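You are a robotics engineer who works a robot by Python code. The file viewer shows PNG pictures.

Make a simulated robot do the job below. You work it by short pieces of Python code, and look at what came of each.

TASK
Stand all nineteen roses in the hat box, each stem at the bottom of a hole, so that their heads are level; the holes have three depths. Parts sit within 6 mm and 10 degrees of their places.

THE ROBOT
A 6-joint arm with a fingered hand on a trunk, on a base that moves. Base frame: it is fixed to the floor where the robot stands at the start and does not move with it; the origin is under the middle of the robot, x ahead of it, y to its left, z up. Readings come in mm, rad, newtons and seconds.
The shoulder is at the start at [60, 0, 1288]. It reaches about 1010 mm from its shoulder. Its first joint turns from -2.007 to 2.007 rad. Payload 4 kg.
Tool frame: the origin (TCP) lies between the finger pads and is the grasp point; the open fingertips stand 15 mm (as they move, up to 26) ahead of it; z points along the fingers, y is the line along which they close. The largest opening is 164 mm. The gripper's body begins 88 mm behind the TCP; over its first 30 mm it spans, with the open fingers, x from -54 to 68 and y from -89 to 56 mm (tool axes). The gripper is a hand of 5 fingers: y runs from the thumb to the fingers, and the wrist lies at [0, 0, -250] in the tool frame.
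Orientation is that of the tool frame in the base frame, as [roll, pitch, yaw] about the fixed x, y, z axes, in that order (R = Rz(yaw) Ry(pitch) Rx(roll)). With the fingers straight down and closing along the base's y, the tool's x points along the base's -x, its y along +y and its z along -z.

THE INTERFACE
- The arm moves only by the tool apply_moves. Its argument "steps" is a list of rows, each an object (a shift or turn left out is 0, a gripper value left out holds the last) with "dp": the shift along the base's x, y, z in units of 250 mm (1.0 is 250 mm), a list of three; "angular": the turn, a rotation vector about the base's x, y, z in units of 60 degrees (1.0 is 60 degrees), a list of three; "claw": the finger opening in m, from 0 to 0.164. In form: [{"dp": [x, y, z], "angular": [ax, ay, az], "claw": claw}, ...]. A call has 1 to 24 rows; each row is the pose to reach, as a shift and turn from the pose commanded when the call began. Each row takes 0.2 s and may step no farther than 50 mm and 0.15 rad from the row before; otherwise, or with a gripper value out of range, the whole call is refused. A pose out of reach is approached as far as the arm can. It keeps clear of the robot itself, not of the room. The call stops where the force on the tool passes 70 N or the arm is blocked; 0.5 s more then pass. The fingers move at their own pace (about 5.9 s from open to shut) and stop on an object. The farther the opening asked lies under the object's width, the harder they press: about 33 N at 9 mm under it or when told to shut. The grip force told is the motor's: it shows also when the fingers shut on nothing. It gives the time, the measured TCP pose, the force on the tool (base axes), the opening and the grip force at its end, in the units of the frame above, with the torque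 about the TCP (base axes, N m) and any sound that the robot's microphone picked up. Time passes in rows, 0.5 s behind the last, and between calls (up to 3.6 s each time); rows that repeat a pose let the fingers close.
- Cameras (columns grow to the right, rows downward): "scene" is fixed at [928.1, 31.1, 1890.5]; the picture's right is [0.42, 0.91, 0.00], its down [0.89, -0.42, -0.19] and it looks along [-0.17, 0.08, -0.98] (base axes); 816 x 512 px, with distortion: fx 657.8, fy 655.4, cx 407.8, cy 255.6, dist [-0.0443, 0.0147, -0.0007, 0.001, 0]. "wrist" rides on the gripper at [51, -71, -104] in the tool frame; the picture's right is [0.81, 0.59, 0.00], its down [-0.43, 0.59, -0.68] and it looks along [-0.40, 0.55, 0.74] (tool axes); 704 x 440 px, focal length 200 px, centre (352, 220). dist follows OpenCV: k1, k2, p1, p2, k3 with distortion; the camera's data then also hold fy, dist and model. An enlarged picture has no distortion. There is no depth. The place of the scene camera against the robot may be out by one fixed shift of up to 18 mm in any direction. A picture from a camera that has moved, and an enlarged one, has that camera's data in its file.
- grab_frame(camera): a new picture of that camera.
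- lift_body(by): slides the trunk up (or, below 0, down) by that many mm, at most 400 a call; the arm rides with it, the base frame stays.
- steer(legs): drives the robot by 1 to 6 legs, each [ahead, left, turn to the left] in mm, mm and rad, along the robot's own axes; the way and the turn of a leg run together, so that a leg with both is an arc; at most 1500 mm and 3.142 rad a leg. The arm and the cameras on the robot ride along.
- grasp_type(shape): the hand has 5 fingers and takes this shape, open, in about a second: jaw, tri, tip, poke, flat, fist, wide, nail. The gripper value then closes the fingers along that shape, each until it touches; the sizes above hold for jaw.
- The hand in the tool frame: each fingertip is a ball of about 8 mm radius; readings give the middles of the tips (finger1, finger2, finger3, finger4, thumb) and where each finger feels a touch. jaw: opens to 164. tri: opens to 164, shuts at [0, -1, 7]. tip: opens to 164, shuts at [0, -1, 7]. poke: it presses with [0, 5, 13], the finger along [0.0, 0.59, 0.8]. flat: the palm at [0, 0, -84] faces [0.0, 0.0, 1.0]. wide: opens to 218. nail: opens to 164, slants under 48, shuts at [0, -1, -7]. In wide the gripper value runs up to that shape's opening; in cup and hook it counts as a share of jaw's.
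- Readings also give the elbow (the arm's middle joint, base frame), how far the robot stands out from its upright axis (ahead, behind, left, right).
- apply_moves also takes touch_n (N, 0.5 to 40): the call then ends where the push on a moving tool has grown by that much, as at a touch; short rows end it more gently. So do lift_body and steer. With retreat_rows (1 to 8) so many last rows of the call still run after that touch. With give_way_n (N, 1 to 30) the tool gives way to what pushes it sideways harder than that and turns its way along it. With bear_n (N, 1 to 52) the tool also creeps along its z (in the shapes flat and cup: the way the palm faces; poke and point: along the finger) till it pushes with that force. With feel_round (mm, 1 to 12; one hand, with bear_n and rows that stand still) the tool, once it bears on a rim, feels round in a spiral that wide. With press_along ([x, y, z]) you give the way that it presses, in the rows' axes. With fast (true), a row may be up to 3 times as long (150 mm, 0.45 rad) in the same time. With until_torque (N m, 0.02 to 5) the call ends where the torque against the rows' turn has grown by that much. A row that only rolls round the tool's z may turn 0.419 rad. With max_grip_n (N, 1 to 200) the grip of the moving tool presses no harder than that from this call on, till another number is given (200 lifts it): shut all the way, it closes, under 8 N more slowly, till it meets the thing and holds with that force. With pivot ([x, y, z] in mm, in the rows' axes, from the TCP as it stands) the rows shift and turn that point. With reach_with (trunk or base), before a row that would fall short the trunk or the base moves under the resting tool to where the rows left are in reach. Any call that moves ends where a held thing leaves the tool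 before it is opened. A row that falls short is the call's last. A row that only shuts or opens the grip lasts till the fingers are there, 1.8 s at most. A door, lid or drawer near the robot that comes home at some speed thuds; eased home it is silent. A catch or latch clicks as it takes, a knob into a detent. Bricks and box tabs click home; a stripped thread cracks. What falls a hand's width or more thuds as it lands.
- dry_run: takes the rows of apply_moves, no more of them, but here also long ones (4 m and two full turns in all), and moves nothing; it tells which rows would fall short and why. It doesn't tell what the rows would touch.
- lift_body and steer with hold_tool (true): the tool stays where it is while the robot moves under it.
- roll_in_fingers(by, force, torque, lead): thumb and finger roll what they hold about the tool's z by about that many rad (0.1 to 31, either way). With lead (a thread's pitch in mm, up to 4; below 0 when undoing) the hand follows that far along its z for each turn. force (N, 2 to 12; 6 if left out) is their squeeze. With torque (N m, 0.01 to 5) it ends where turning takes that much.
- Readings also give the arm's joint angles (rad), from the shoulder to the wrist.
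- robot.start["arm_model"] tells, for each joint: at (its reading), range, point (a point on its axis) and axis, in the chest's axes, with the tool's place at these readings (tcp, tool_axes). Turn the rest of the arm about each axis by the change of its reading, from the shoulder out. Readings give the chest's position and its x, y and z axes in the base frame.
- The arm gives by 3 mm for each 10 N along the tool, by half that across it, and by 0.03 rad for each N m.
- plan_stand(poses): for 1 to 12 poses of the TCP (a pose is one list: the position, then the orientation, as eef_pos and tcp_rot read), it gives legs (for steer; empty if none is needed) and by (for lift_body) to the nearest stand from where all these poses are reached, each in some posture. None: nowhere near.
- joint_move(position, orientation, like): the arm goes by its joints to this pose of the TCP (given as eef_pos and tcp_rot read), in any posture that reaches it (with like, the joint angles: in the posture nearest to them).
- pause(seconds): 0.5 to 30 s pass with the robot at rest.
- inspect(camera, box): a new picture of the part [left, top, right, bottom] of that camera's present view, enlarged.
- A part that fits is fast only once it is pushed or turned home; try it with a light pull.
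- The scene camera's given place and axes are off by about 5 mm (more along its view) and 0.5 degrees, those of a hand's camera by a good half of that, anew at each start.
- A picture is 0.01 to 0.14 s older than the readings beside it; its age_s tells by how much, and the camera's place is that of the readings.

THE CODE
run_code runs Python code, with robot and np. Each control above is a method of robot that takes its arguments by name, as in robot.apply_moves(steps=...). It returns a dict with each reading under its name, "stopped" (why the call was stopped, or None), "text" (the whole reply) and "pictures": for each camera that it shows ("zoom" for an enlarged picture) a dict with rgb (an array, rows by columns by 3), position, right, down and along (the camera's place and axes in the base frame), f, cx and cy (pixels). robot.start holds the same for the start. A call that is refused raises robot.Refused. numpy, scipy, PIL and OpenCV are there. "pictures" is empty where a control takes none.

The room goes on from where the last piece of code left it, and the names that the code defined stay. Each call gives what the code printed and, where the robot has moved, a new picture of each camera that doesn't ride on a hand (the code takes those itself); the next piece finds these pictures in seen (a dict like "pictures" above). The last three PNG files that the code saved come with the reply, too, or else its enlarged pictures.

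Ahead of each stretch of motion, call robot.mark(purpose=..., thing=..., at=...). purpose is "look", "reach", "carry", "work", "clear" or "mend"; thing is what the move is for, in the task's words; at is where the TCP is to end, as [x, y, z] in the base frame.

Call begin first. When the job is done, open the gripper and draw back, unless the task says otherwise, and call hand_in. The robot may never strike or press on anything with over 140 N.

Request:
begin()

```text
The code runs in /workdir/runs/start0.
time_s: 0.0
eef_pos: [517.4, 42.1, 1048.7]
tcp_rot: [-3.142, -0.001, 3.141]
ft_force: [0.2, -0.1, 0.3]
wrist_torque: [0.0, 0.02, 0.0]
finger_gap: 164.0
gripper_force: 0.0
shape: jaw
fingertips: [[84.1, -28.0, 7.1], [52.6, 73.4, 6.4], [-53.2, 73.2, 6.4], [-85.0, -27.9, 6.9], [0.3, -90.0, 7.7]]
joint angles: [-0.089, 0.417, 0.0, 2.061, 0.0, 0.661, -1.482]
elbow: [236.5, 13.8, 1595.8]
trunk travel left (down, up): [-816.0, 174.0]
robot x, y, heading: [-4.8, -1.0, -0.003]
stands out: [614.0, 308.0, 308.0, 308.0]
chest position: [1.9, 1.0, 1288.5]
chest axes: [[1.0, 0.0, -0.0014], [0.0, 1.0, -0.001], [0.0014, 0.001, 1.0]]
at 0 s; pictures: scene
```

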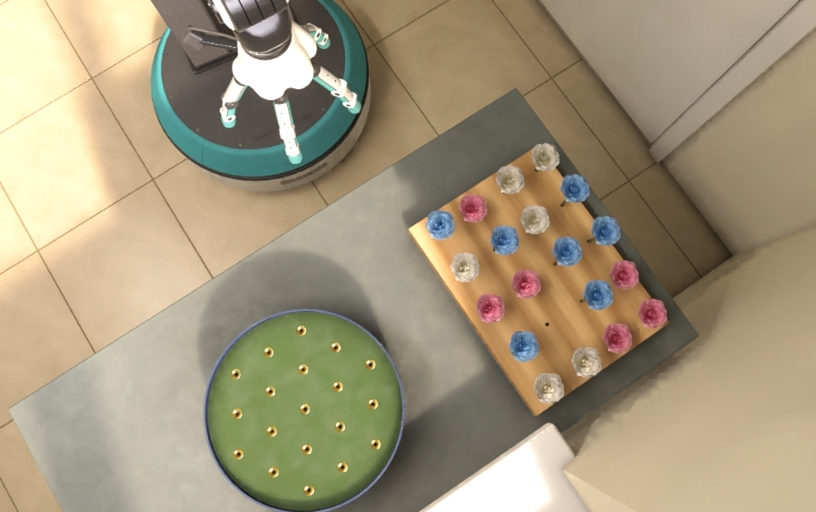

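```python
print(robot.start.keys())
print(robot.start['text'])
print(robot.start['arm_model'])
for k,v in robot.start['pictures'].items():
    print(k,{a:(b if a!='rgb' else b.shape) for a,b in v.items()})
z1=robot.inspect(camera='scene',box=[395,125,695,425])
z2=robot.inspect(camera='scene',box=[190,295,420,512])
w=robot.grab_frame(camera='wrist')
for r in (z1,z2,w):
    for k,v in r['pictures'].items():
        print(k,{a:(b if a!='rgb' else b.shape) for a,b in v.items()})
from PIL import Image
Image.fromarray(z1['pictures']['zoom']['rgb']).save('a.png')
Image.fromarray(z2['pictures']['zoom']['rgb']).save('b.png')
Image.fromarray(w['pictures']['wrist']['rgb']).save('c.png')
```

```text
dict_keys(['stopped', 'text', 'time_s', 'eef_pos', 'tcp_rot', 'ft_force', 'wrist_torque', 'finger_gap', 'gripper_force', 'shape', 'fingertips', 'joint angles', 'elbow', 'trunk travel left (down, up)', 'robot x, y, heading', 'stands out', 'chest position', 'chest axes', 'pictures', 'arm_model'])
time_s: 0.0
eef_pos: [517.4, 42.1, 1048.7]
tcp_rot: [-3.142, -0.001, 3.141]
ft_force: [0.2, -0.1, 0.3]
wrist_torque: [0.0, 0.02, 0.0]
finger_gap: 164.0
gripper_force: 0.0
shape: jaw
fingertips: [[84.1, -28.0, 7.1], [52.6, 73.4, 6.4], [-53.2, 73.2, 6.4], [-85.0, -27.9, 6.9], [0.3, -90.0, 7.7]]
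joint angles: [-0.089, 0.417, 0.0, 2.061, 0.0, 0.661, -1.482]
elbow: [236.5, 13.8, 1595.8]
trunk travel left (down, up): [-816.0, 174.0]
robot x, y, heading: [-4.8, -1.0, -0.003]
stands out: [614.0, 308.0, 308.0, 308.0]
chest position: [1.9, 1.0, 1288.5]
chest axes: [[1.0, 0.0, -0.0014], [0.0, 1.0, -0.001], [0.0014, 0.001, 1.0]]
{'at': [-0.08831, 0.41748, 0.0, 2.06211, -0.00017, 0.66165, -1.48248], 'range': [[-1.95477, 1.95477], [-0.31416, 2.70526], [0.0, 0.0], [0.03491, 2.56563], [-2.86234, 2.86234], [-1.41372, 1.41372], [-3.00197, 3.00197]], 'point': [[58.4, -1.2, -99.6], [58.3, -1.3, 0.4], [100.9, 2.4, 97.2], [235.8, 14.2, 307.3], [345.7, 24.0, 229.4], [514.3, 39.1, 12.8], [514.4, 39.1, -57.2]], 'axis': [[0.0014, 0.001, -1.0], [-0.0881, 0.9961, 0.0009], [0.0, 0.0, 0.0], [-0.0881, 0.9961, 0.0009], [0.6134, 0.0549, -0.7879], [-0.0883, 0.9961, 0.0007], [0.0017, 0.0009, -1.0]], 'slides': [False, False, False, False, False, False, False], 'tcp': [514.8, 39.3, -237.2], 'tool_axes': [[-1.0, 0.0, -0.0017], [0.0, 1.0, 0.0009], [0.0017, 0.0009, -1.0]]}
scene {'position': array([ 928.1,   31.1, 1890.5]), 'right': array([0.4232, 0.906 , 0.    ]), 'down': array([ 0.8897, -0.4155, -0.1893]), 'along': array([-0.1715,  0.0801, -0.9819]), 'f': 657.8, 'cx': 407.8, 'cy': 255.6, 'fy': 655.4, 'dist': array([-0.0443,  0.0147, -0.0007,  0.001 ,  0.    ]), 'model': 'radial', 'age_s': 0.091, 'rgb': (512, 816, 3)}
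wrist {'position': array([ 467.7,  -28.8, 1153.2]), 'right': array([-8.089e-01,  5.880e-01,  1.000e-04]), 'down': array([0.4329, 0.5955, 0.6767]), 'along': array([ 0.3979,  0.5475, -0.7362]), 'f': 200.2, 'cx': 352.0, 'cy': 220.0, 'age_s': 0.039, 'rgb': (440, 704, 3)}
zoom {'position': array([ 928.1,   31.1, 1890.5]), 'right': array([0.4232, 0.906 , 0.    ]), 'down': array([ 0.8897, -0.4155, -0.1893]), 'along': array([-0.1715,  0.0801, -0.9819]), 'f': 1103.7, 'cx': 175.4, 'cy': 221.4, 'age_s': 0.091, 'rgb': (510, 816, 3)}
zoom {'position': array([ 928.1,   31.1, 1890.5]), 'right': array([0.4232, 0.906 , 0.    ]), 'down': array([ 0.8897, -0.4155, -0.1893]), 'along': array([-0.1715,  0.0801, -0.9819]), 'f': 1517.5, 'cx': 648.3, 'cy': -91.3, 'age_s': 0.091, 'rgb': (510, 816, 3)}
wrist {'position': array([ 467.7,  -28.8, 1153.2]), 'right': array([-8.089e-01,  5.880e-01,  1.000e-04]), 'down': array([0.4329, 0.5955, 0.6767]), 'along': array([ 0.3979,  0.5475, -0.7362]), 'f': 200.2, 'cx': 352.0, 'cy': 220.0, 'age_s': 0.039, 'rgb': (440, 704, 3)}
at 0 s; pictures: a.png, b.png, c.png
```

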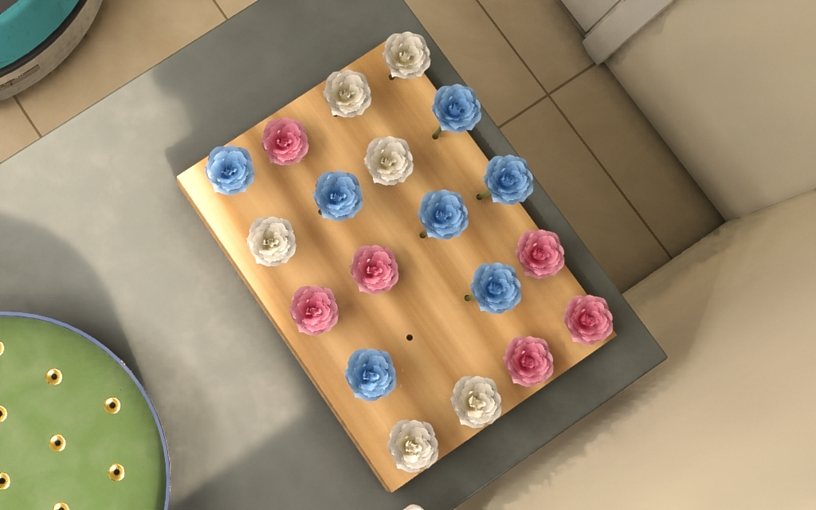

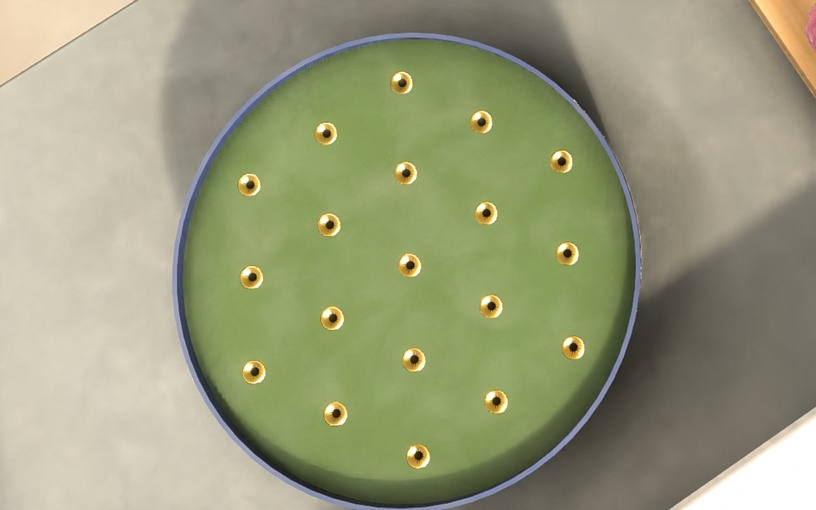

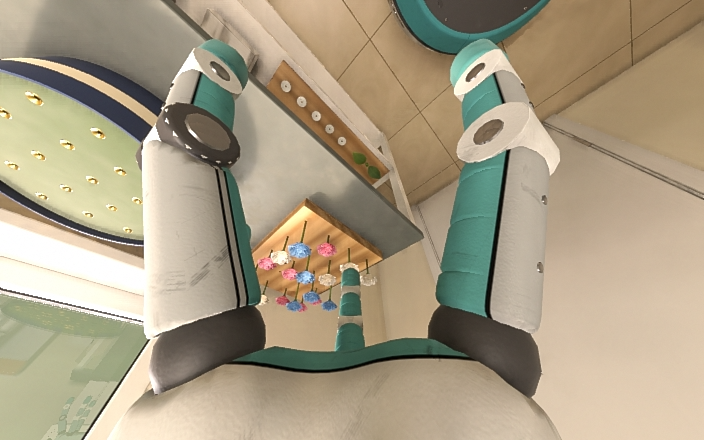

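```python
S0=robot.start['pictures']['scene']; W0=w['pictures']['wrist']
def zoom(cam,box,name=None):
    r=robot.inspect(camera=cam,box=box)['pictures']['zoom']
    if name: Image.fromarray(r['rgb']).save(name)
    return r
wz1=zoom('wrist',[235,195,395,325],'a.png')
wz2=zoom('wrist',[0,50,200,250],'b.png')
wz3=zoom('wrist',[240,40,440,260],'c.png')
print(wz1['rgb'].shape,wz1['f'])
```

```text
(440, 704, 3) 677.6
at 0 s; pictures: a.png, b.png, c.png
```

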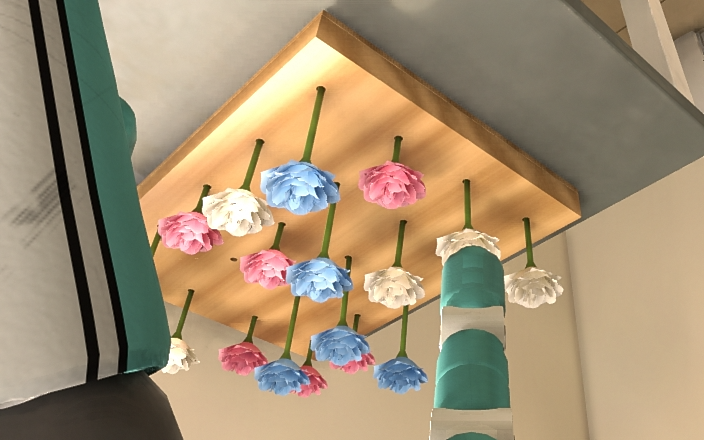

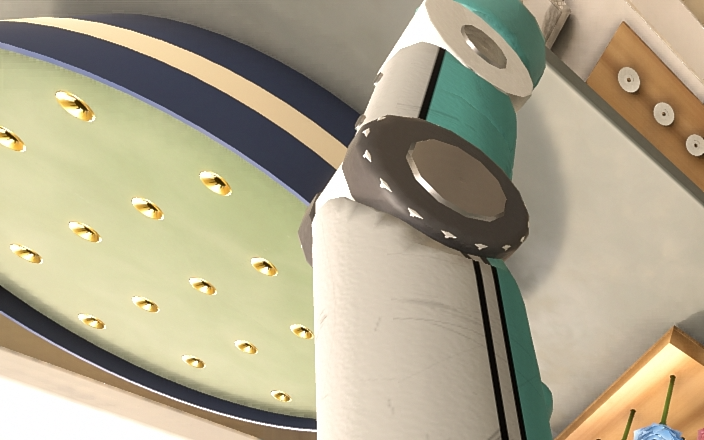

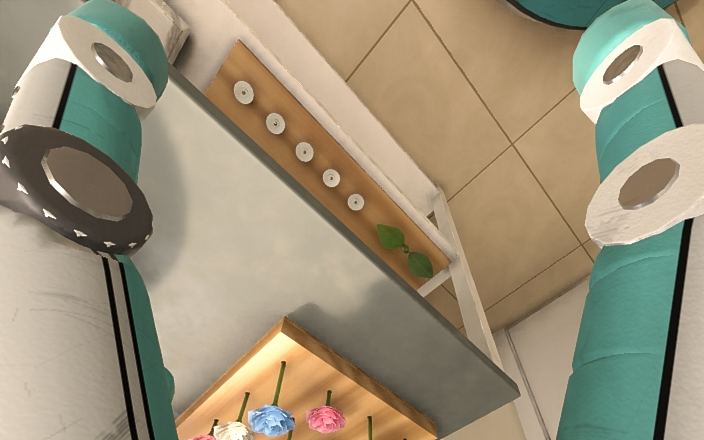

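```python
sz1=zoom('scene',[280,330,400,410],'a.png')
sz2=zoom('scene',[280,395,400,475],'b.png')
wz4=zoom('wrist',[255,215,365,285])
Image.fromarray(wz4['rgb'][::-1,::-1]).resize((1408,880),Image.LANCZOS).save('c.png')
print(sz1['f'],wz4['f'])
```

```text
4143.1 1258.4
at 0 s; pictures: a.png, b.png, c.png
```

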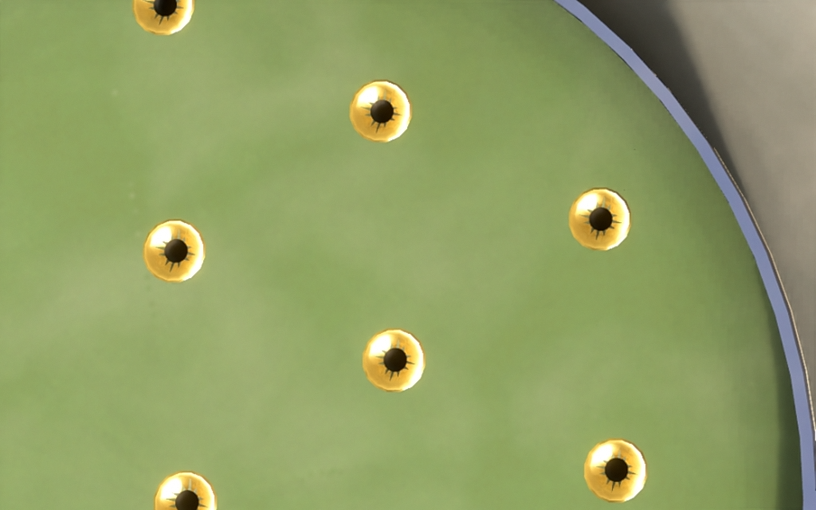

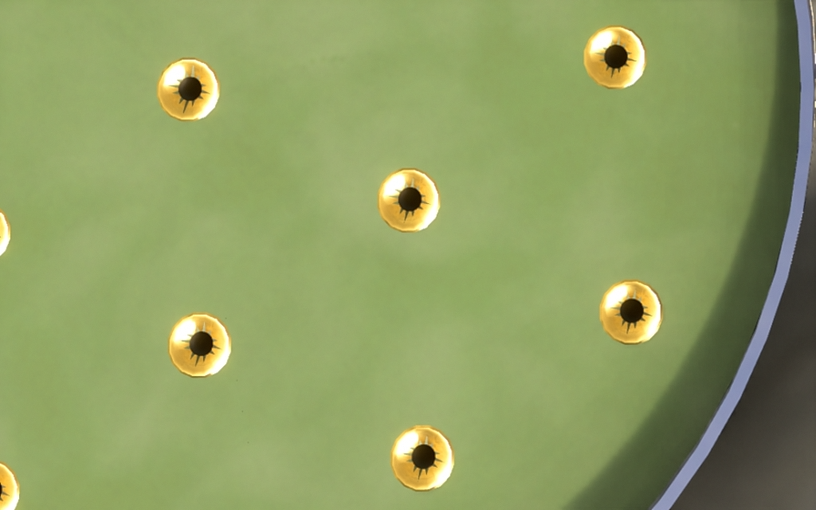

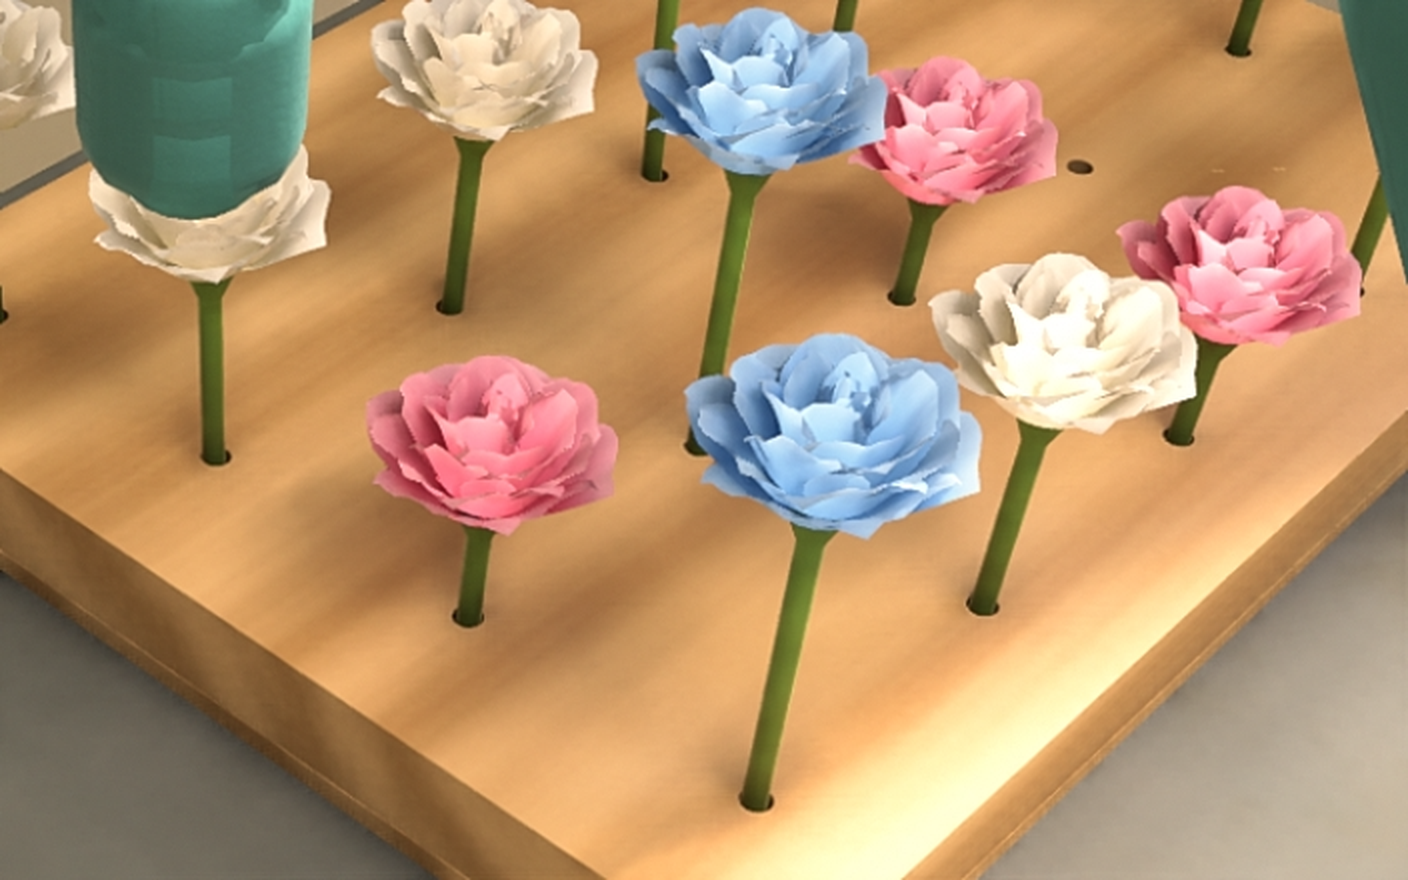

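```python
import cv2
from scipy import ndimage as ndi
from scipy.spatial.transform import Rotation as Rot
from scipy.optimize import least_squares
np.set_printoptions(precision=1,suppress=True,linewidth=160)
def ray(p,u,v):
    if 'dist' in p:
        K=np.array([[p['f'],0,p['cx']],[0,p['fy'],p['cy']],[0,0,1]])
        x,y=cv2.undistortPoints(np.array([[[u,v]]],float),K,np.array(p['dist']))[0,0]
    else:
        x=(u-p['cx'])/p['f']; y=(v-p['cy'])/p['f']
    d=x*np.array(p['right'])+y*np.array(p['down'])+np.array(p['along'])
    return np.array(p['position'],float),d/np.linalg.norm(d)
def proj(p,X):
    d=np.array(X,float)-p['position']
    x=d@p['right']/(d@p['along']); y=d@p['down']/(d@p['along'])
    return np.stack([p['cx']+p['f']*x,p['cy']+p['f']*y],-1)
def atz(p,u,v,z):
    o,d=ray(p,u,v); return o+d*(z-o[2])/d[2]
def tri(rs):
    A=np.zeros((3,3));b=np.zeros(3)
    for o,d in rs:
        M=np.eye(3)-np.outer(d,d);A+=M;b+=M@o
    X=np.linalg.solve(A,b)
    return X,[float(np.linalg.norm(np.cross(X-o,d))) for o,d in rs]
Z1=z1['pictures']['zoom'];Z2=z2['pictures']['zoom']
print('empty hole',tri([ray(Z1,409,337.5),ray(wz1,233,259.5)]))
print('corner',tri([ray(Z1,177,179),ray(wz1,317,37)]))
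print('blue0',tri([ray(Z1,230,170),ray(wz1,300,188)]))
print('pink',tri([ray(Z1,285,141),ray(wz1,392,185)]))
print('white',tri([ray(Z1,271,241),ray(wz1,238,212)]))
print('white',tri([ray(Z1,388,160),ray(wz1,394,287)]))
print('white',tri([ray(Z1,407,55),ray(wz1,533,288)]))
print('blue',tri([ray(Z1,456,107),ray(wz1,401,375)]))
print('blue',tri([ray(Z1,338,195),ray(wz1,319,280)]))
hp=[(401,83),(481,122),(561,161),(326,133),(405,173),(486,213),(567,254),(249,185),(329,225),(409,265),(491,306),(573,347),(251,277),(332,318),(413,360),(496,402),(254,372),(335,414),(418,456)]
wp=[(75,106),(215,183),(147,208),(85,232),(26,254),(264,266),(203,286),(145,304),(92,321),(301,331),(245,347),(192,361),(281,396)]
for q in wp:
    c=[(tri([ray(Z2,*h),ray(wz2,*q)]),i) for i,h in enumerate(hp)]
    c.sort(key=lambda a:a[0][1][0])
    print(q,[(i,X,round(e[0],1)) for (X,e),i in c[:4]])
```

```text
empty hole (array([943.2, 269. , 819.4]), [6.471795541937896, 6.471795541938002])
corner (array([704.8, 133.1, 818.8]), [5.459757159216206, 5.459757159216248])
blue0 (array([736. , 171.7, 900.6]), [6.785235522130588, 6.785235522130509])
pink (array([725.5, 237.9, 860.2]), [7.381305176225998, 7.3813051762259])
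white (array([808.8, 180. , 880.8]), [6.461952412674981, 6.461952412675])
white (array([787.2, 314. , 879.6]), [7.142594554885829, 7.142594554885878])
white (array([703.1, 379. , 878.4]), [7.020757053288351, 7.020757053288545])
blue (array([789.9, 358. , 939.7]), [25.66342155097048, 25.663421550970465])
blue (array([799.6, 251.3, 900. ]), [7.046013198627814, 7.046013198627719])
(75, 106) [(16, array([ 917.9, -267.1,  789. ]), 0.7), (12, array([ 859.7, -234.5,  836. ]), 1.0), (7, array([ 806.9, -204.6,  878.7]), 2.9), (17, array([ 960.6, -260.5,  755.9]), 25.9)]
(215, 183) [(8, array([ 850.7, -171.6,  834.6]), 1.1), (3, array([ 797.2, -146.7,  879. ]), 3.8), (13, array([ 908.2, -198.3,  787. ]), 6.4), (17, array([ 971.5, -227.7,  735. ]), 12.3)]
(147, 208) [(13, array([ 908.2, -193. ,  838.4]), 0.8), (8, array([ 852.8, -168. ,  877.8]), 3.6), (17, array([ 968.3, -220.3,  795.8]), 5.6), (3, array([ 800.8, -144.4,  914.9]), 7.7)]
(85, 232) [(17, array([ 965.8, -214.3,  841.4]), 0.9), (13, array([ 908. , -188.7,  877.3]), 3.2), (8, array([ 854.4, -164.9,  910.7]), 6.9), (3, array([ 803.5, -142.3,  942.5]), 10.5)]
(26, 254) [(17, array([ 963.7, -209.8,  876.9]), 3.0), (13, array([ 907.8, -185.4,  907.8]), 6.5), (8, array([ 855.5, -162.6,  936.7]), 9.7), (7, array([ 820.1, -171.6,  958.5]), 11.8)]
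(264, 266) [(9, array([ 898.4, -130.2,  837.3]), 3.2), (4, array([ 843.3, -110.3,  877.3]), 4.1), (0, array([792.1, -91.8, 914.7]), 10.8), (14, array([ 958.2, -151.8,  794.3]), 11.2)]
(203, 286) [(14, array([ 956.3, -151.9,  840.6]), 3.0), (9, array([ 898.6, -130.9,  877. ]), 3.7), (18, array([1017.4, -173.7,  802.2]), 9.8), (4, array([ 845.1, -111.5,  911. ]), 9.9)]
(145, 304) [(18, array([1013.3, -173.4,  843.4]), 2.2), (14, array([ 954.4, -152.2,  876.4]), 3.6), (3, array([ 809.3, -123.5,  959.6]), 5.5), (9, array([ 898.4, -131.7,  907.9]), 9.3)]
(92, 321) [(3, array([ 811.1, -124.1,  977.8]), 1.8), (18, array([1009.8, -172.7,  875.7]), 3.6), (8, array([ 860.4, -142.8,  953.2]), 7.0), (14, array([ 952.7, -152.1,  904.5]), 8.5)]
(301, 331) [(10, array([946.2, -89.1, 840.3]), 4.6), (5, array([889.7, -73.2, 876.5]), 4.7), (0, array([797.2, -72.7, 938. ]), 5.6), (1, array([836.7, -58.3, 910.9]), 13.5)]
(245, 347) [(0, array([799.9, -76.5, 960.8]), 0.8), (15, array([1003.9, -111.1,  843.2]), 4.2), (10, array([945. , -93.9, 876.6]), 4.5), (4, array([849. , -91.5, 933.2]), 7.1)]
(192, 361) [(4, array([850.3, -94.8, 954.4]), 0.9), (15, array([1000.9, -115.2,  875.7]), 4.4), (0, array([801.8, -79.6, 979.1]), 6.0), (9, array([ 901.4, -110.8,  928.7]), 8.2)]
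(281, 396) [(5, array([892. , -59.1, 928.8]), 4.2), (11, array([991.2, -56.5, 875.5]), 4.5), (1, array([841.6, -46.6, 954.7]), 5.2), (0, array([802.5, -61.5, 977.2]), 12.2)]
at 0 s; pictures: none, as the robot has not moved
```

```python
def projS(X):
    p=S0
    d=np.array(X,float)-p['position']
    c=np.array([[d@p['right'],d@p['down'],d@p['along']]])
    K=np.array([[p['f'],0,p['cx']],[0,p['fy'],p['cy']],[0,0,1]])
    return cv2.projectPoints(c,np.zeros(3),np.zeros(3),K,np.array(p['dist']))[0][0,0]
H0=np.array([atz(Z2,*h,877) for h in hp]);print(H0)
tiles=[];HZ=[]
import time;t0=time.time()
for i,X in enumerate(H0):
    u,v=projS(X)
    ims=[zoom('scene',[int(u-16),int(v-10),int(u+16),int(v+10)]) for k in range(2)]
    p=ims[0];im=np.mean([a['rgb'] for a in ims],0);HZ.append((p,im))
    uu,vv=proj(p,X); s=int(p['f']*9/1013)
    tiles.append(cv2.resize(im[int(vv)-s:int(vv)+s,int(uu)-s:int(uu)+s],(240,240),interpolation=cv2.INTER_CUBIC))
print(p['f'],time.time()-t0)
tiles.append(tiles[0]*0)
M=np.vstack([np.hstack(tiles[i*5:i*5+5]) for i in range(4)])
Image.fromarray(np.clip(M*3.5,0,255).astype('uint8')).save('a.png')
Image.fromarray(np.clip(M,0,255).astype('uint8')).save('b.png')
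```

```text
[[ 788.5  -85.3  877. ]
 [ 834.5  -47.5  877. ]
 [ 880.2  -10.   877. ]
 [ 797.8 -143.3  877. ]
 [ 843.8 -106.2  877. ]
 [ 890.   -68.4  877. ]
 [ 936.3  -31.2  877. ]
 [ 807.6 -202.2  877. ]
 [ 853.6 -164.5  877. ]
 [ 899.1 -127.2  877. ]
 [ 945.4  -89.4  877. ]
 [ 991.1  -51.9  877. ]
 [ 862.7 -223.2  877. ]
 [ 908.7 -185.6  877. ]
 [ 954.9 -148.5  877. ]
 [1001.2 -110.6  877. ]
 [ 918.5 -244.   877. ]
 [ 964.4 -206.8  877. ]
 [1010.3 -168.9  877. ]]
10098.8 28.48994469642639
at 0 s; pictures: a.png, b.png
```

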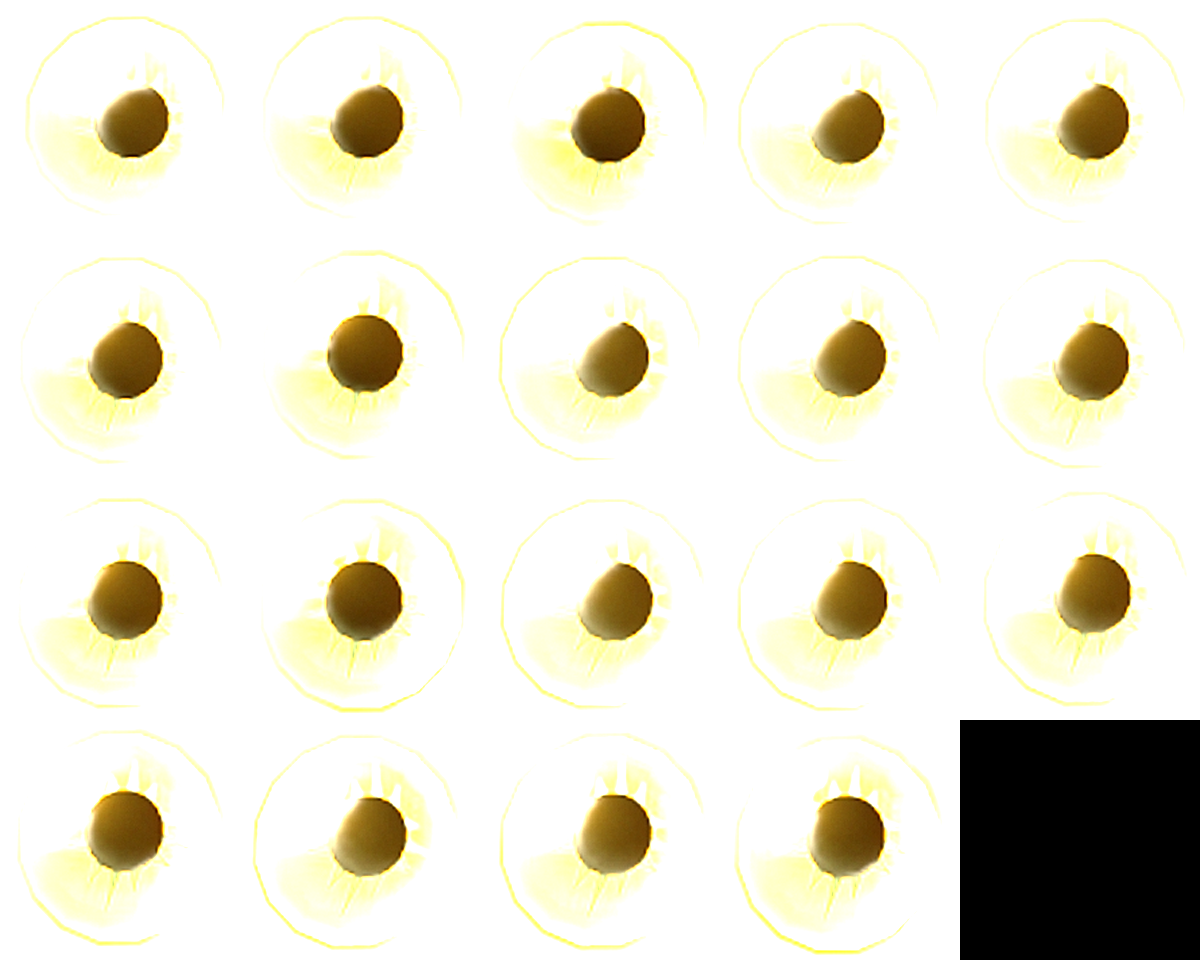

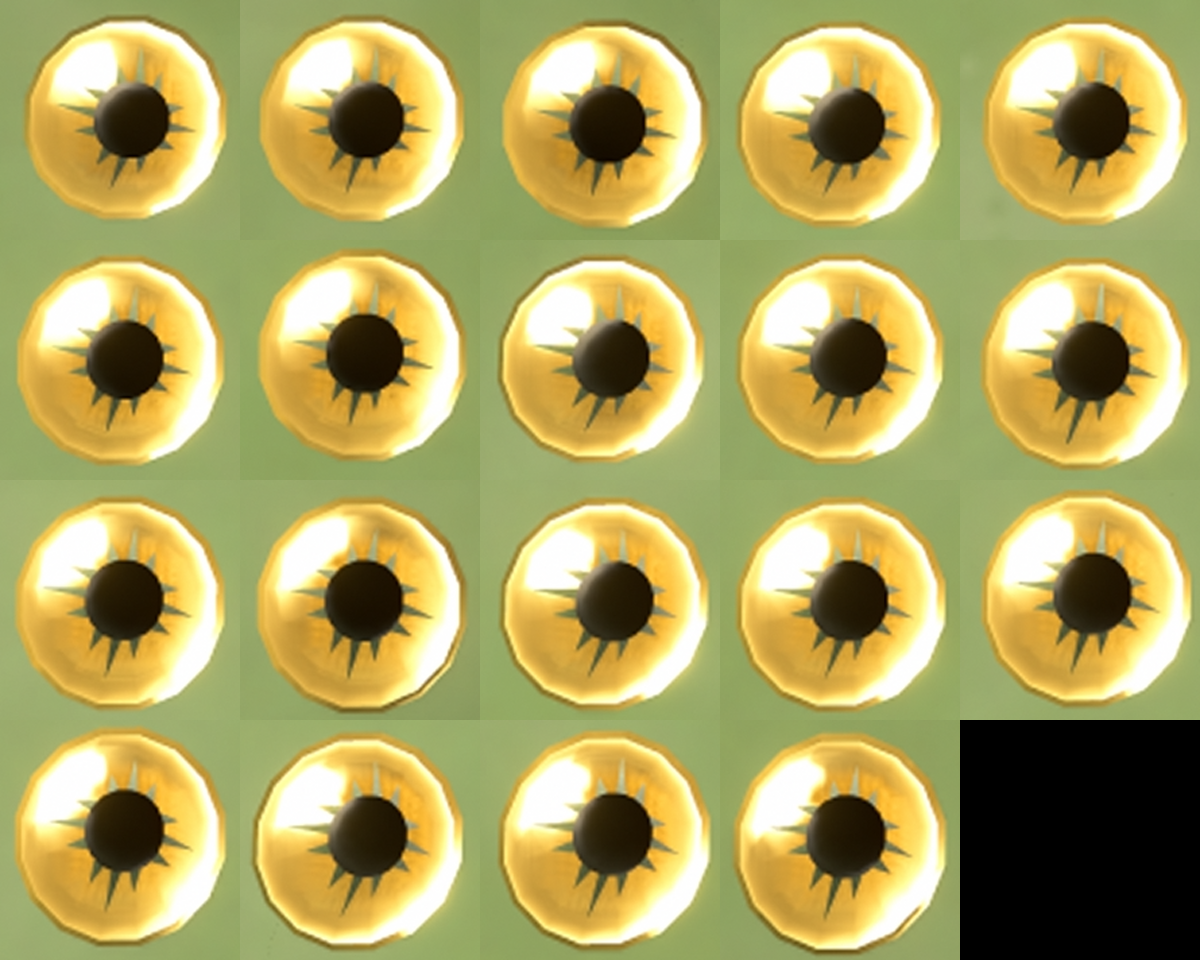

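```python
print('table corner',tri([ray(S0,516,88),ray(wz3,518,392)]))
for q in [(516,88),(10,410),(697,335)]: print(q,atz(S0,*q,790))
# stuff under the table
for q in [(240,40),(455,260),(440,187),(462,262),(243,92),(355,201)]:
    print(q,[atz(wz3,*q,z) for z in (0,200,400)])
rp=[(230,170),(285,141),(347,93),(407,55),(271,241),(338,195),(388,160),(456,107),(314,310),(374,269),(443,214),(508,179),(371,374),(496,287),(540,253),(413,446),(476,401),(528,361),(589,319)]
rc=list('bpwwwbwbppbbbbpwwpp')
zh={'b':900,'w':880,'p':860}
R0=np.array([atz(Z1,*q,zh[c]) for q,c in zip(rp,rc)])
for i in range(19): print(i,rc[i],R0[i])
poses=[[*R0[i][:2],z,np.pi,0,np.pi] for i in (0,3,15,18) for z in (860,1020)]+[[*H0[i][:2],z,np.pi,0,np.pi] for i in (0,18) for z in (900,1020)]
print(robot.plan_stand(poses=[[float(a) for a in p] for p in poses])['text'])
zoom('scene',[420,330,816,512],'a.png')
zoom('wrist',[150,0,330,110],'b.png')
zoom('scene',[200,0,400,170],'c.png');
```

```text
table corner (array([542.3, 426.4, 775.2]), [9.478802069568312, 9.478802069568376])
(516, 88) [539.1 427.4 790. ]
(10, 410) [ 693.9 -588.2  790. ]
(697, 335) [1064.7  502.6  790. ]
(240, 40) [array([ 762.7, -144.5,    0. ]), array([ 711.5, -124.4,  200. ]), array([ 660.4, -104.4,  400. ])]
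(455, 260) [array([633.6, 627. ,   0. ]), array([604.8, 513.3, 200. ]), array([576. , 399.6, 400. ])]
(440, 187) [array([559.1, 401.9,   0. ]), array([543.3, 327.2, 200. ]), array([527.4, 252.5, 400. ])]
(462, 262) [array([618.9, 646.4,   0. ]), array([592.6, 529.3, 200. ]), array([566.4, 412.2, 400. ])]
(243, 92) [array([833.1, -73.8,  -0. ]), array([769.8, -66. , 200. ]), array([706.4, -58.2, 400. ])]
(355, 201) [array([775.7, 292.7,   0. ]), array([722.3, 237. , 200. ]), array([668.9, 181.2, 400. ])]
0 b [732.7 178.  900. ]
1 p [721.3 244.3 860. ]
2 w [707.9 314.6 880. ]
3 w [698.3 383.9 880. ]
4 w [806.  186.2 880. ]
5 b [795.9 257.6 900. ]
6 w [783. 320. 880.]
7 b [767.4 395.  900. ]
8 p [879.6 197.  860. ]
9 p [868.8 265.5 860. ]
10 b [852.5 336.7 900. ]
11 b [848.7 406.2 900. ]
12 b [954.2 211.1 900. ]
13 b [932.4 348.8 900. ]
14 p [921.6 414.7 860. ]
15 w [1027.8  219.8  880. ]
16 w [1016.4  289.8  880. ]
17 p [1006.2  355.9  860. ]
18 p [996.  426.2 860. ]
legs: None
by: None
at 0 s; pictures: scene, a.png, b.png, c.png
```

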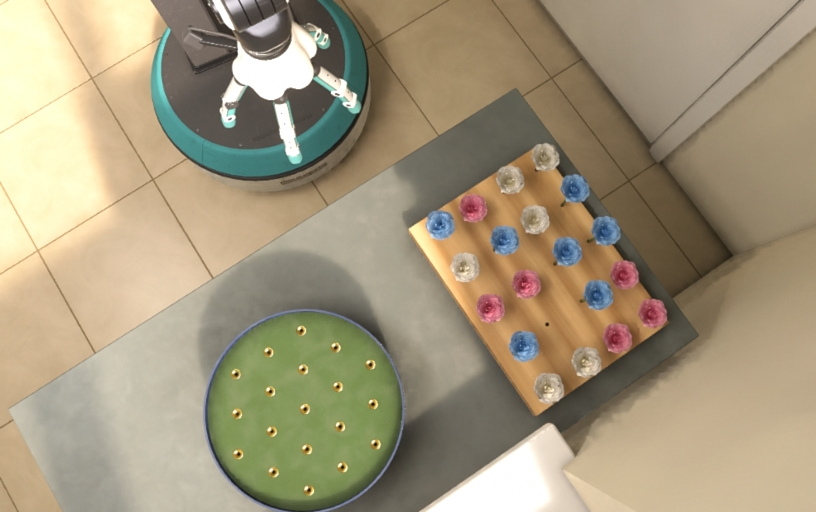

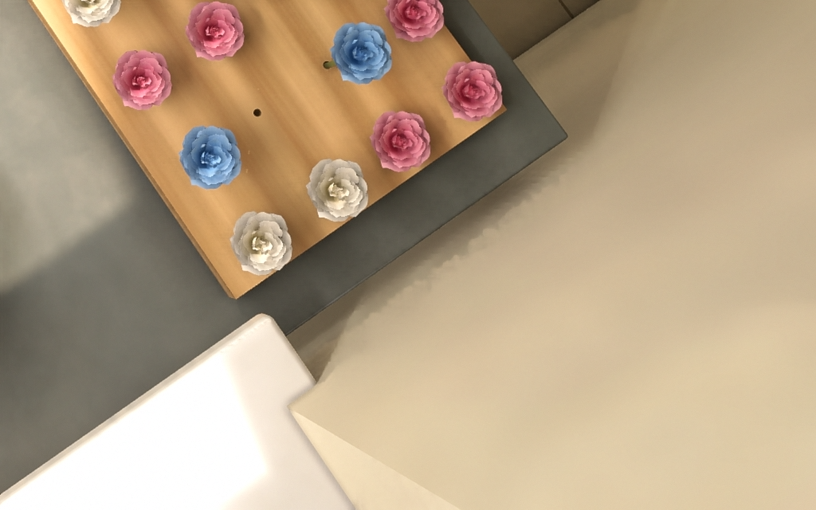

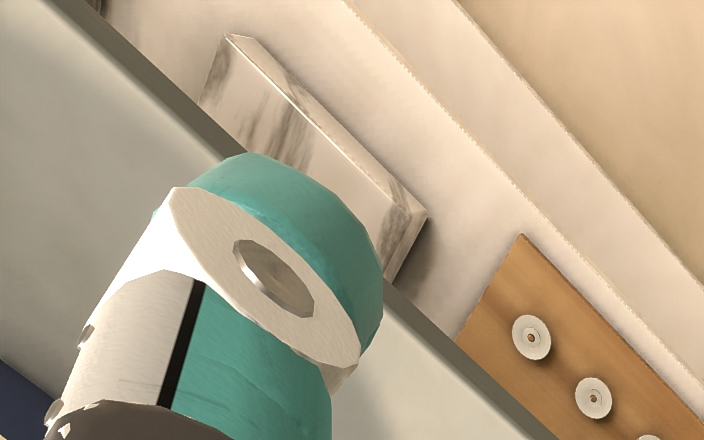

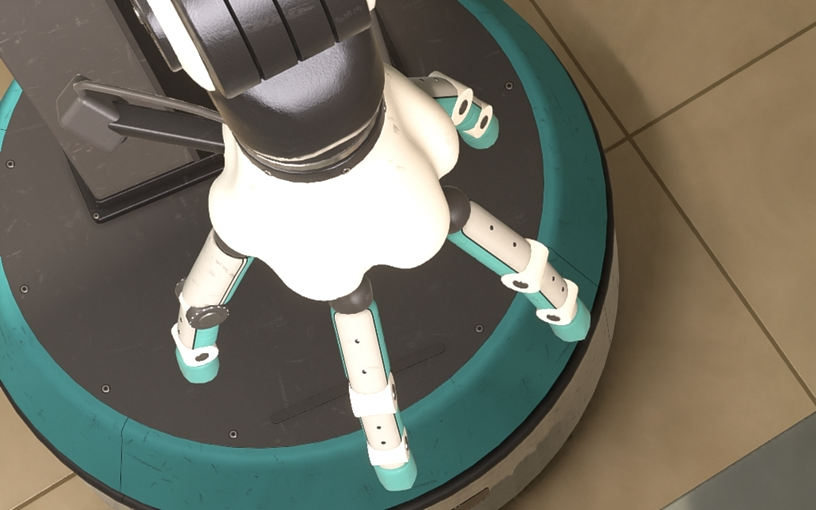

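```python
wz5=zoom('wrist',[0,190,200,340],'a.png')
wz6=zoom('wrist',[240,250,440,375],'b.png')
sz3=zoom('scene',[420,330,816,512])
for z in (850,900,950,1000,1050,1100,1200):
    a=atz(sz3,265,313,z);b=atz(sz3,290,406,z);c=atz(sz3,316,382,z)
    n=np.array([.9886,.1507,0])
    print(z,a,round(a@n),b,round(b@n),c,round(c@n))
a=atz(S0,735,256,0);print('wall foot',a,a@n)
a=atz(S0,676,296,0);print('wall foot',a,a@n)
a=atz(S0,660,160,0);print('side foot',a)
```

```text
850 [1078.   204.1  850. ] 1096 [1146.1  189.9  850. ] 1162 [1139.   215.6  850. ] 1159
900 [1070.8  195.8  900. ] 1088 [1135.6  182.2  900. ] 1150 [1128.9  206.8  900. ] 1147
950 [1063.6  187.4  950. ] 1080 [1125.2  174.6  950. ] 1139 [1118.8  197.9  950. ] 1136
1000 [1056.4  179.1 1000. ] 1071 [1114.7  167.  1000. ] 1127 [1108.6  189.  1000. ] 1124
1050 [1049.2  170.8 1050. ] 1063 [1104.2  159.4 1050. ] 1116 [1098.5  180.2 1050. ] 1113
1100 [1042.   162.5 1100. ] 1055 [1093.7  151.7 1100. ] 1104 [1088.4  171.3 1100. ] 1102
1200 [1027.6  145.9 1200. ] 1038 [1072.8  136.5 1200. ] 1081 [1068.1  153.6 1200. ] 1079
wall foot [1008.1 1059.8    0. ] 1156.3374427260826
wall foot [1037.3  841.4   -0. ] 1152.2883479619431
side foot [ 653.1 1002.7    0. ]
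at 0 s; pictures: a.png, b.png
```

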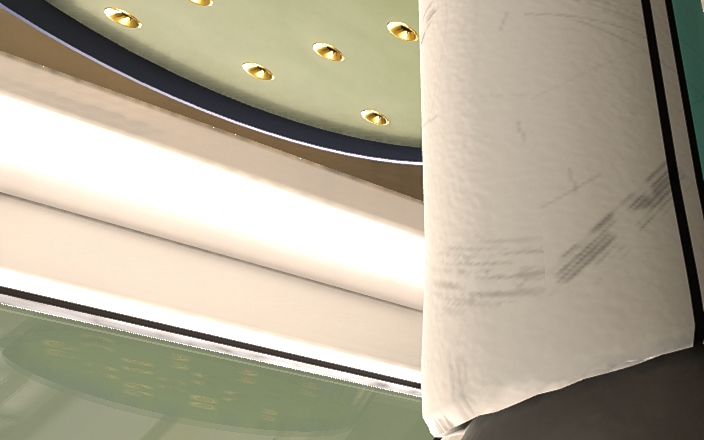

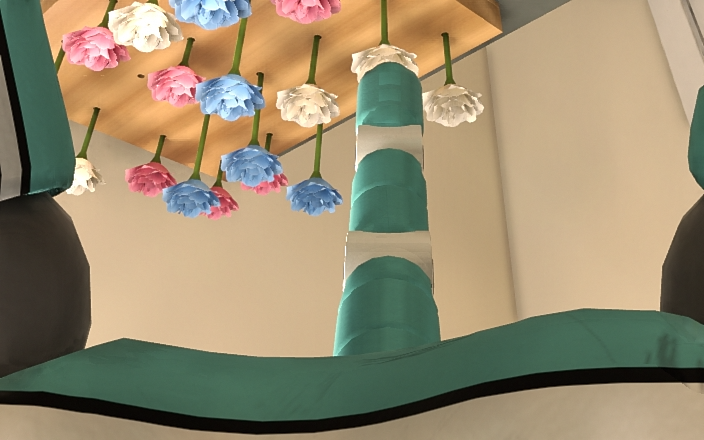

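```python
def rays(p,uv):
    uv=np.asarray(uv,float)
    d=((uv[:,0]-p['cx'])/p['f'])[:,None]*p['right']+((uv[:,1]-p['cy'])/p['f'])[:,None]*p['down']+p['along']
    return d/np.linalg.norm(d,axis=1)[:,None]
def onz(p,uv,z):
    d=rays(p,uv);return p['position']+d*((z-p['position'][2])/d[:,2])[:,None]
def fitcirc(P,r=None):
    c=P.mean(0)
    if r is None:
        s=least_squares(lambda a:np.linalg.norm(P-a[:2],axis=1)-a[2],[*c,7],loss='soft_l1',f_scale=.2);return s.x[:2],s.x[2],np.std(s.fun)
    s=least_squares(lambda a:np.linalg.norm(P-a,axis=1)-r,c,loss='soft_l1',f_scale=.2);return s.x,r,np.std(s.fun)
def ring(p,X,im=None):
    im=(p['rgb'] if im is None else im).astype(np.float32)
    im=cv2.GaussianBlur(im,(0,0),1.0)
    green=(im[...,1]>im[...,0]+1)&(im[...,1]>im[...,2]+12)
    m=ndi.binary_opening(ndi.binary_fill_holes(~green),iterations=2)
    lab,nl=ndi.label(m);best=None
    for l in range(1,nl+1):
        mm=(lab==l)
        if mm.sum()<40 or mm[0].any() or mm[-1].any() or mm[:,0].any() or mm[:,-1].any(): continue
        c=max(cv2.findContours(mm.astype('uint8'),cv2.RETR_EXTERNAL,cv2.CHAIN_APPROX_NONE)[0],key=len)[:,0,:]
        P=onz(p,c,X[2])[:,:2];cc,r,e=fitcirc(P)
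        d=np.linalg.norm(cc-X[:2])
        if d<25 and 6<r<10 and e<0.8 and (best is None or d<best[0]): best=(d,np.r_[cc,X[2]],r,e)
    return best
def cam(p): return {k:v for k,v in p.items() if k!='rgb'}
def zoom_at(camname,X,half,base=None,name=None):
    u,v=projS(X) if camname=='scene' else proj(base,X)
    W,Hh=(816,512) if camname=='scene' else (704,440)
    if not(0<u<W and 0<v<Hh): return None
    return zoom(camname,[int(max(0,u-half*1.6)),int(max(0,v-half)),int(min(W,u+half*1.6)),int(min(Hh,v+half))],name)
OBS=[]  # (camera kind, view id, cam, feature, point on ray)
for i,(p,im) in enumerate(HZ):
    b=ring(p,H0[i],im);print('S',i,b and (b[1],round(b[2],2),round(b[3],2)))
    if b: OBS.append(('s',0,cam(p),('h',i),b[1]))
for i in range(19):
    p=zoom_at('wrist',H0[i]+[0,-5,0],18,W0)
    if p is None: continue
    b=ring(p,H0[i]);print('W',i,b and (b[1],b[1]-H0[i],round(b[2],2),round(b[3],2)))
    if b: OBS.append(('w',1,cam(p),('h',i),b[1]))
wz7=zoom('wrist',[255,205,335,255]);wz8=zoom('wrist',[315,225,395,275]);wz9=zoom('wrist',[255,250,335,300])
for a,b in zip((wz7,wz8,wz9),'abc'): Image.fromarray(a['rgb']).save(b+'.png')
```

```text
S 0 (array([788.3, -84.9, 877. ]), np.float64(7.58), np.float64(0.08))
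S 1 (array([834.4, -47.4, 877. ]), np.float64(7.59), np.float64(0.07))
S 2 (array([880.4,  -9.8, 877. ]), np.float64(7.57), np.float64(0.07))
S 3 (array([ 797.8, -143.5,  877. ]), np.float64(7.56), np.float64(0.08))
S 4 (array([ 843.9, -106. ,  877. ]), np.float64(7.6), np.float64(0.07))
S 5 (array([889.9, -68.5, 877. ]), np.float64(7.58), np.float64(0.08))
S 6 (array([935.9, -30.9, 877. ]), np.float64(7.57), np.float64(0.07))
S 7 (array([ 807.4, -202.1,  877. ]), np.float64(7.57), np.float64(0.09))
S 8 (array([ 853.4, -164.6,  877. ]), np.float64(7.58), np.float64(0.08))
S 9 (array([ 899.4, -127. ,  877. ]), np.float64(7.58), np.float64(0.07))
S 10 (array([945.4, -89.5, 877. ]), np.float64(7.57), np.float64(0.07))
S 11 (array([991.4, -52. , 877. ]), np.float64(7.59), np.float64(0.06))
S 12 (array([ 862.9, -223.1,  877. ]), np.float64(7.57), np.float64(0.08))
S 13 (array([ 908.9, -185.6,  877. ]), np.float64(7.58), np.float64(0.06))
S 14 (array([ 954.9, -148.1,  877. ]), np.float64(7.56), np.float64(0.06))
S 15 (array([1000.9, -110.6,  877. ]), np.float64(7.57), np.float64(0.06))
S 16 (array([ 918.4, -244.1,  877. ]), np.float64(7.56), np.float64(0.08))
S 17 (array([ 964.4, -206.6,  877. ]), np.float64(7.56), np.float64(0.07))
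S 18 (array([1010.3, -169.1,  877. ]), np.float64(7.57), np.float64(0.06))
W 0 None
W 1 None
W 2 None
W 3 (array([ 799.6, -151.5,  877. ]), array([ 1.8, -8.3,  0. ]), np.float64(7.97), np.float64(0.31))
W 4 None
W 5 None
W 6 None
W 7 (array([ 808.5, -212.4,  877. ]), array([  1. , -10.2,   0. ]), np.float64(7.05), np.float64(0.14))
W 8 None
W 9 None
W 10 None
W 11 None
W 12 None
W 13 None
W 14 None
W 15 None
W 17 None
W 18 None
at 0 s; pictures: a.png, b.png, c.png
```

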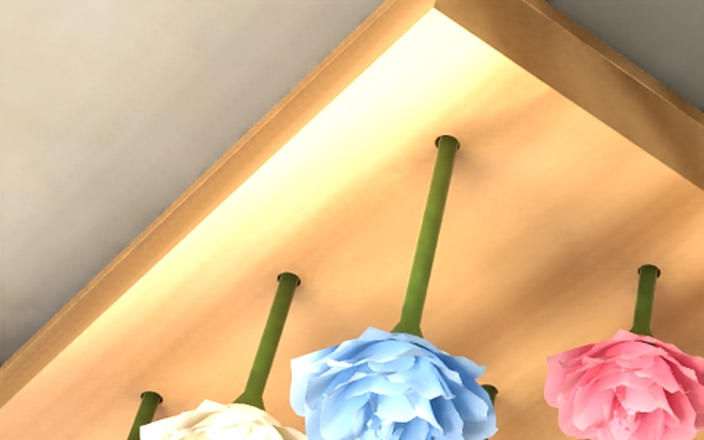

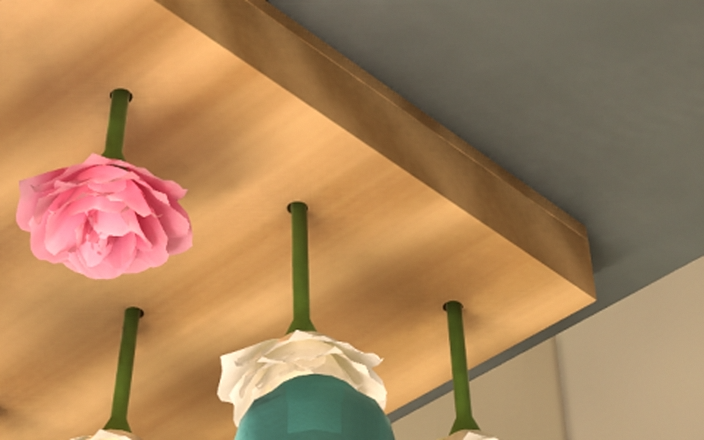

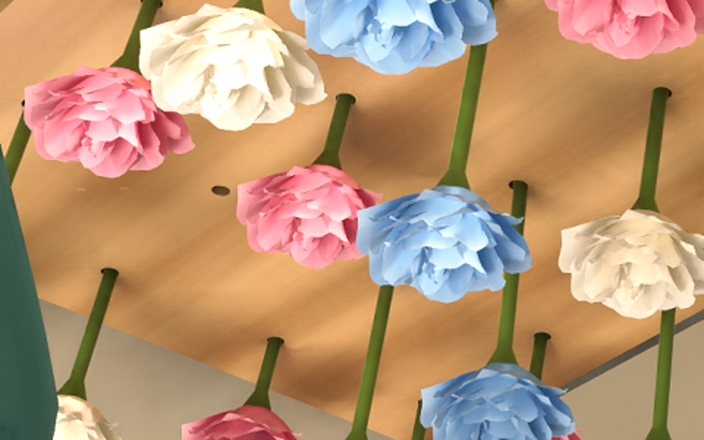

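```python
def ring(p,X,im=None,dbg=None,maxd=25):
    im=(p['rgb'] if im is None else im).astype(np.float32)
    im=cv2.GaussianBlur(im,(0,0),1.0)+4
    a=np.log(im[...,0]/im[...,1]);b=np.log(im[...,2]/im[...,1])
    g=(a<0.035)&(b<-0.15)
    if g.sum()<100: return None
    a0,b0=np.median(a[g]),np.median(b[g])
    green=(np.abs(a-a0)<0.05)&(np.abs(b-b0)<0.14)
    m=ndi.binary_opening(ndi.binary_fill_holes(ndi.binary_closing(~green,iterations=2)),iterations=2)
    if dbg: Image.fromarray(np.vstack([p['rgb'],np.dstack([m*255]*3).astype('uint8')])).save(dbg)
    lab,nl=ndi.label(m);best=None
    for l in range(1,nl+1):
        mm=(lab==l)
        if mm.sum()<40 or mm[:4].any() or mm[-4:].any() or mm[:,:4].any() or mm[:,-4:].any(): continue
        c=max(cv2.findContours(mm.astype('uint8'),cv2.RETR_EXTERNAL,cv2.CHAIN_APPROX_NONE)[0],key=len)[:,0,:]
        P=onz(p,c,X[2])[:,:2];cc,r,e=fitcirc(P)
        d=np.linalg.norm(cc-X[:2])
        if d<maxd and 6<r<10 and e<0.8 and (best is None or d<best[0]): best=(d,np.r_[cc,X[2]],float(r),float(e))
    return best
OBS=[o for o in OBS if o[0]=='s']
for i in (3,4,5,7,8,9,10,11,13,14,15,17,18):
    p=zoom_at('wrist',H0[i]+[0,-8,0],16,W0)
    if p is None: continue
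    b=ring(p,H0[i],dbg='a.png');print('W',i,b and (b[1],b[1]-H0[i],round(b[2],2),round(b[3],2)))
    if b: OBS.append(('w',1,cam(p),('h',i),b[1]))
# rack: slot (row, col)
slot=[(0,0),(0,1),(0,2),(0,3),(1,0),(1,1),(1,2),(1,3),(2,0),(2,1),(2,2),(2,3),(3,0),(3,2),(3,3),(4,0),(4,1),(4,2),(4,3)]
for p,L in ((wz7,{(0,0):(447,143),(1,0):(288,278),(2,0):(151,397),(0,1):(649,271)}),(wz8,{(0,1):(120.5,95.5),(0,2):(297.5,207),(0,3):(453.5,306),(1,2):(134,312)}),(wz9,{(3,1):(221,190.5),(2,1):(345.5,99),(2,2):(518,185),(1,2):(662.5,93),(4,1):(110,272),(4,2):(275.5,341.5),(3,3):(541.5,336)})):
    for k,q in L.items():
        X=atz(p,*q,819);print(k,X);OBS.append(('w',1,cam(p),('r',k),X))
sz4=zoom('scene',[520,180,640,260],'b.png');sz5=zoom('scene',[520,255,640,335],'c.png')
```

```text
W 3 (array([ 799.5, -151.3,  877. ]), array([ 1.8, -8. ,  0. ]), 7.48, 0.1)
W 4 (array([ 844.6, -114.3,  877. ]), array([ 0.7, -8. ,  0. ]), 7.49, 0.3)
W 5 (array([889.4, -77.2, 877. ]), array([-0.6, -8.8,  0. ]), 7.44, 0.32)
W 7 (array([ 809.1, -208.7,  877. ]), array([ 1.5, -6.5,  0. ]), 7.36, 0.27)
W 8 (array([ 854.1, -171.7,  877. ]), array([ 0.6, -7.2,  0. ]), 7.39, 0.33)
W 9 (array([ 899.1, -134.7,  877. ]), array([-0. , -7.4,  0. ]), 7.4, 0.41)
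W 10 (array([943.9, -97.7, 877. ]), array([-1.5, -8.3,  0. ]), 7.32, 0.32)
W 11 (array([988.8, -60.7, 877. ]), array([-2.3, -8.8,  0. ]), 7.48, 0.35)
W 13 (array([ 908.8, -192.2,  877. ]), array([ 0.1, -6.7,  0. ]), 7.43, 0.35)
W 14 (array([ 953.7, -155.1,  877. ]), array([-1.2, -6.7,  0. ]), 7.39, 0.46)
W 15 (array([ 998.6, -118.1,  877. ]), array([-2.6, -7.5,  0. ]), 7.36, 0.55)
W 17 (array([ 963.5, -212.7,  877. ]), array([-0.9, -5.9,  0. ]), 7.47, 0.44)
W 18 (array([1008.4, -175.7,  877. ]), array([-1.9, -6.8,  0. ]), 7.47, 0.31)
(0, 0) [735.8 160.9 819. ]
(1, 0) [808.4 171.7 819. ]
(2, 0) [881.5 183.3 819. ]
(0, 1) [725.1 228.7 819. ]
(0, 1) [725.4 228.8 819. ]
(0, 2) [714.5 296.6 819. ]
(0, 3) [703.8 364.7 819. ]
(1, 2) [787.3 307.9 819. ]
(3, 1) [943.8 262.8 819. ]
(2, 1) [871.1 251.5 819. ]
(2, 2) [860.3 319.3 819. ]
(1, 2) [787.6 308.4 819. ]
(4, 1) [1016.6  274.   819. ]
(4, 2) [1006.6  342.3  819. ]
(3, 3) [922.8 398.2 819. ]
at 0 s; pictures: a.png, b.png, c.png
```

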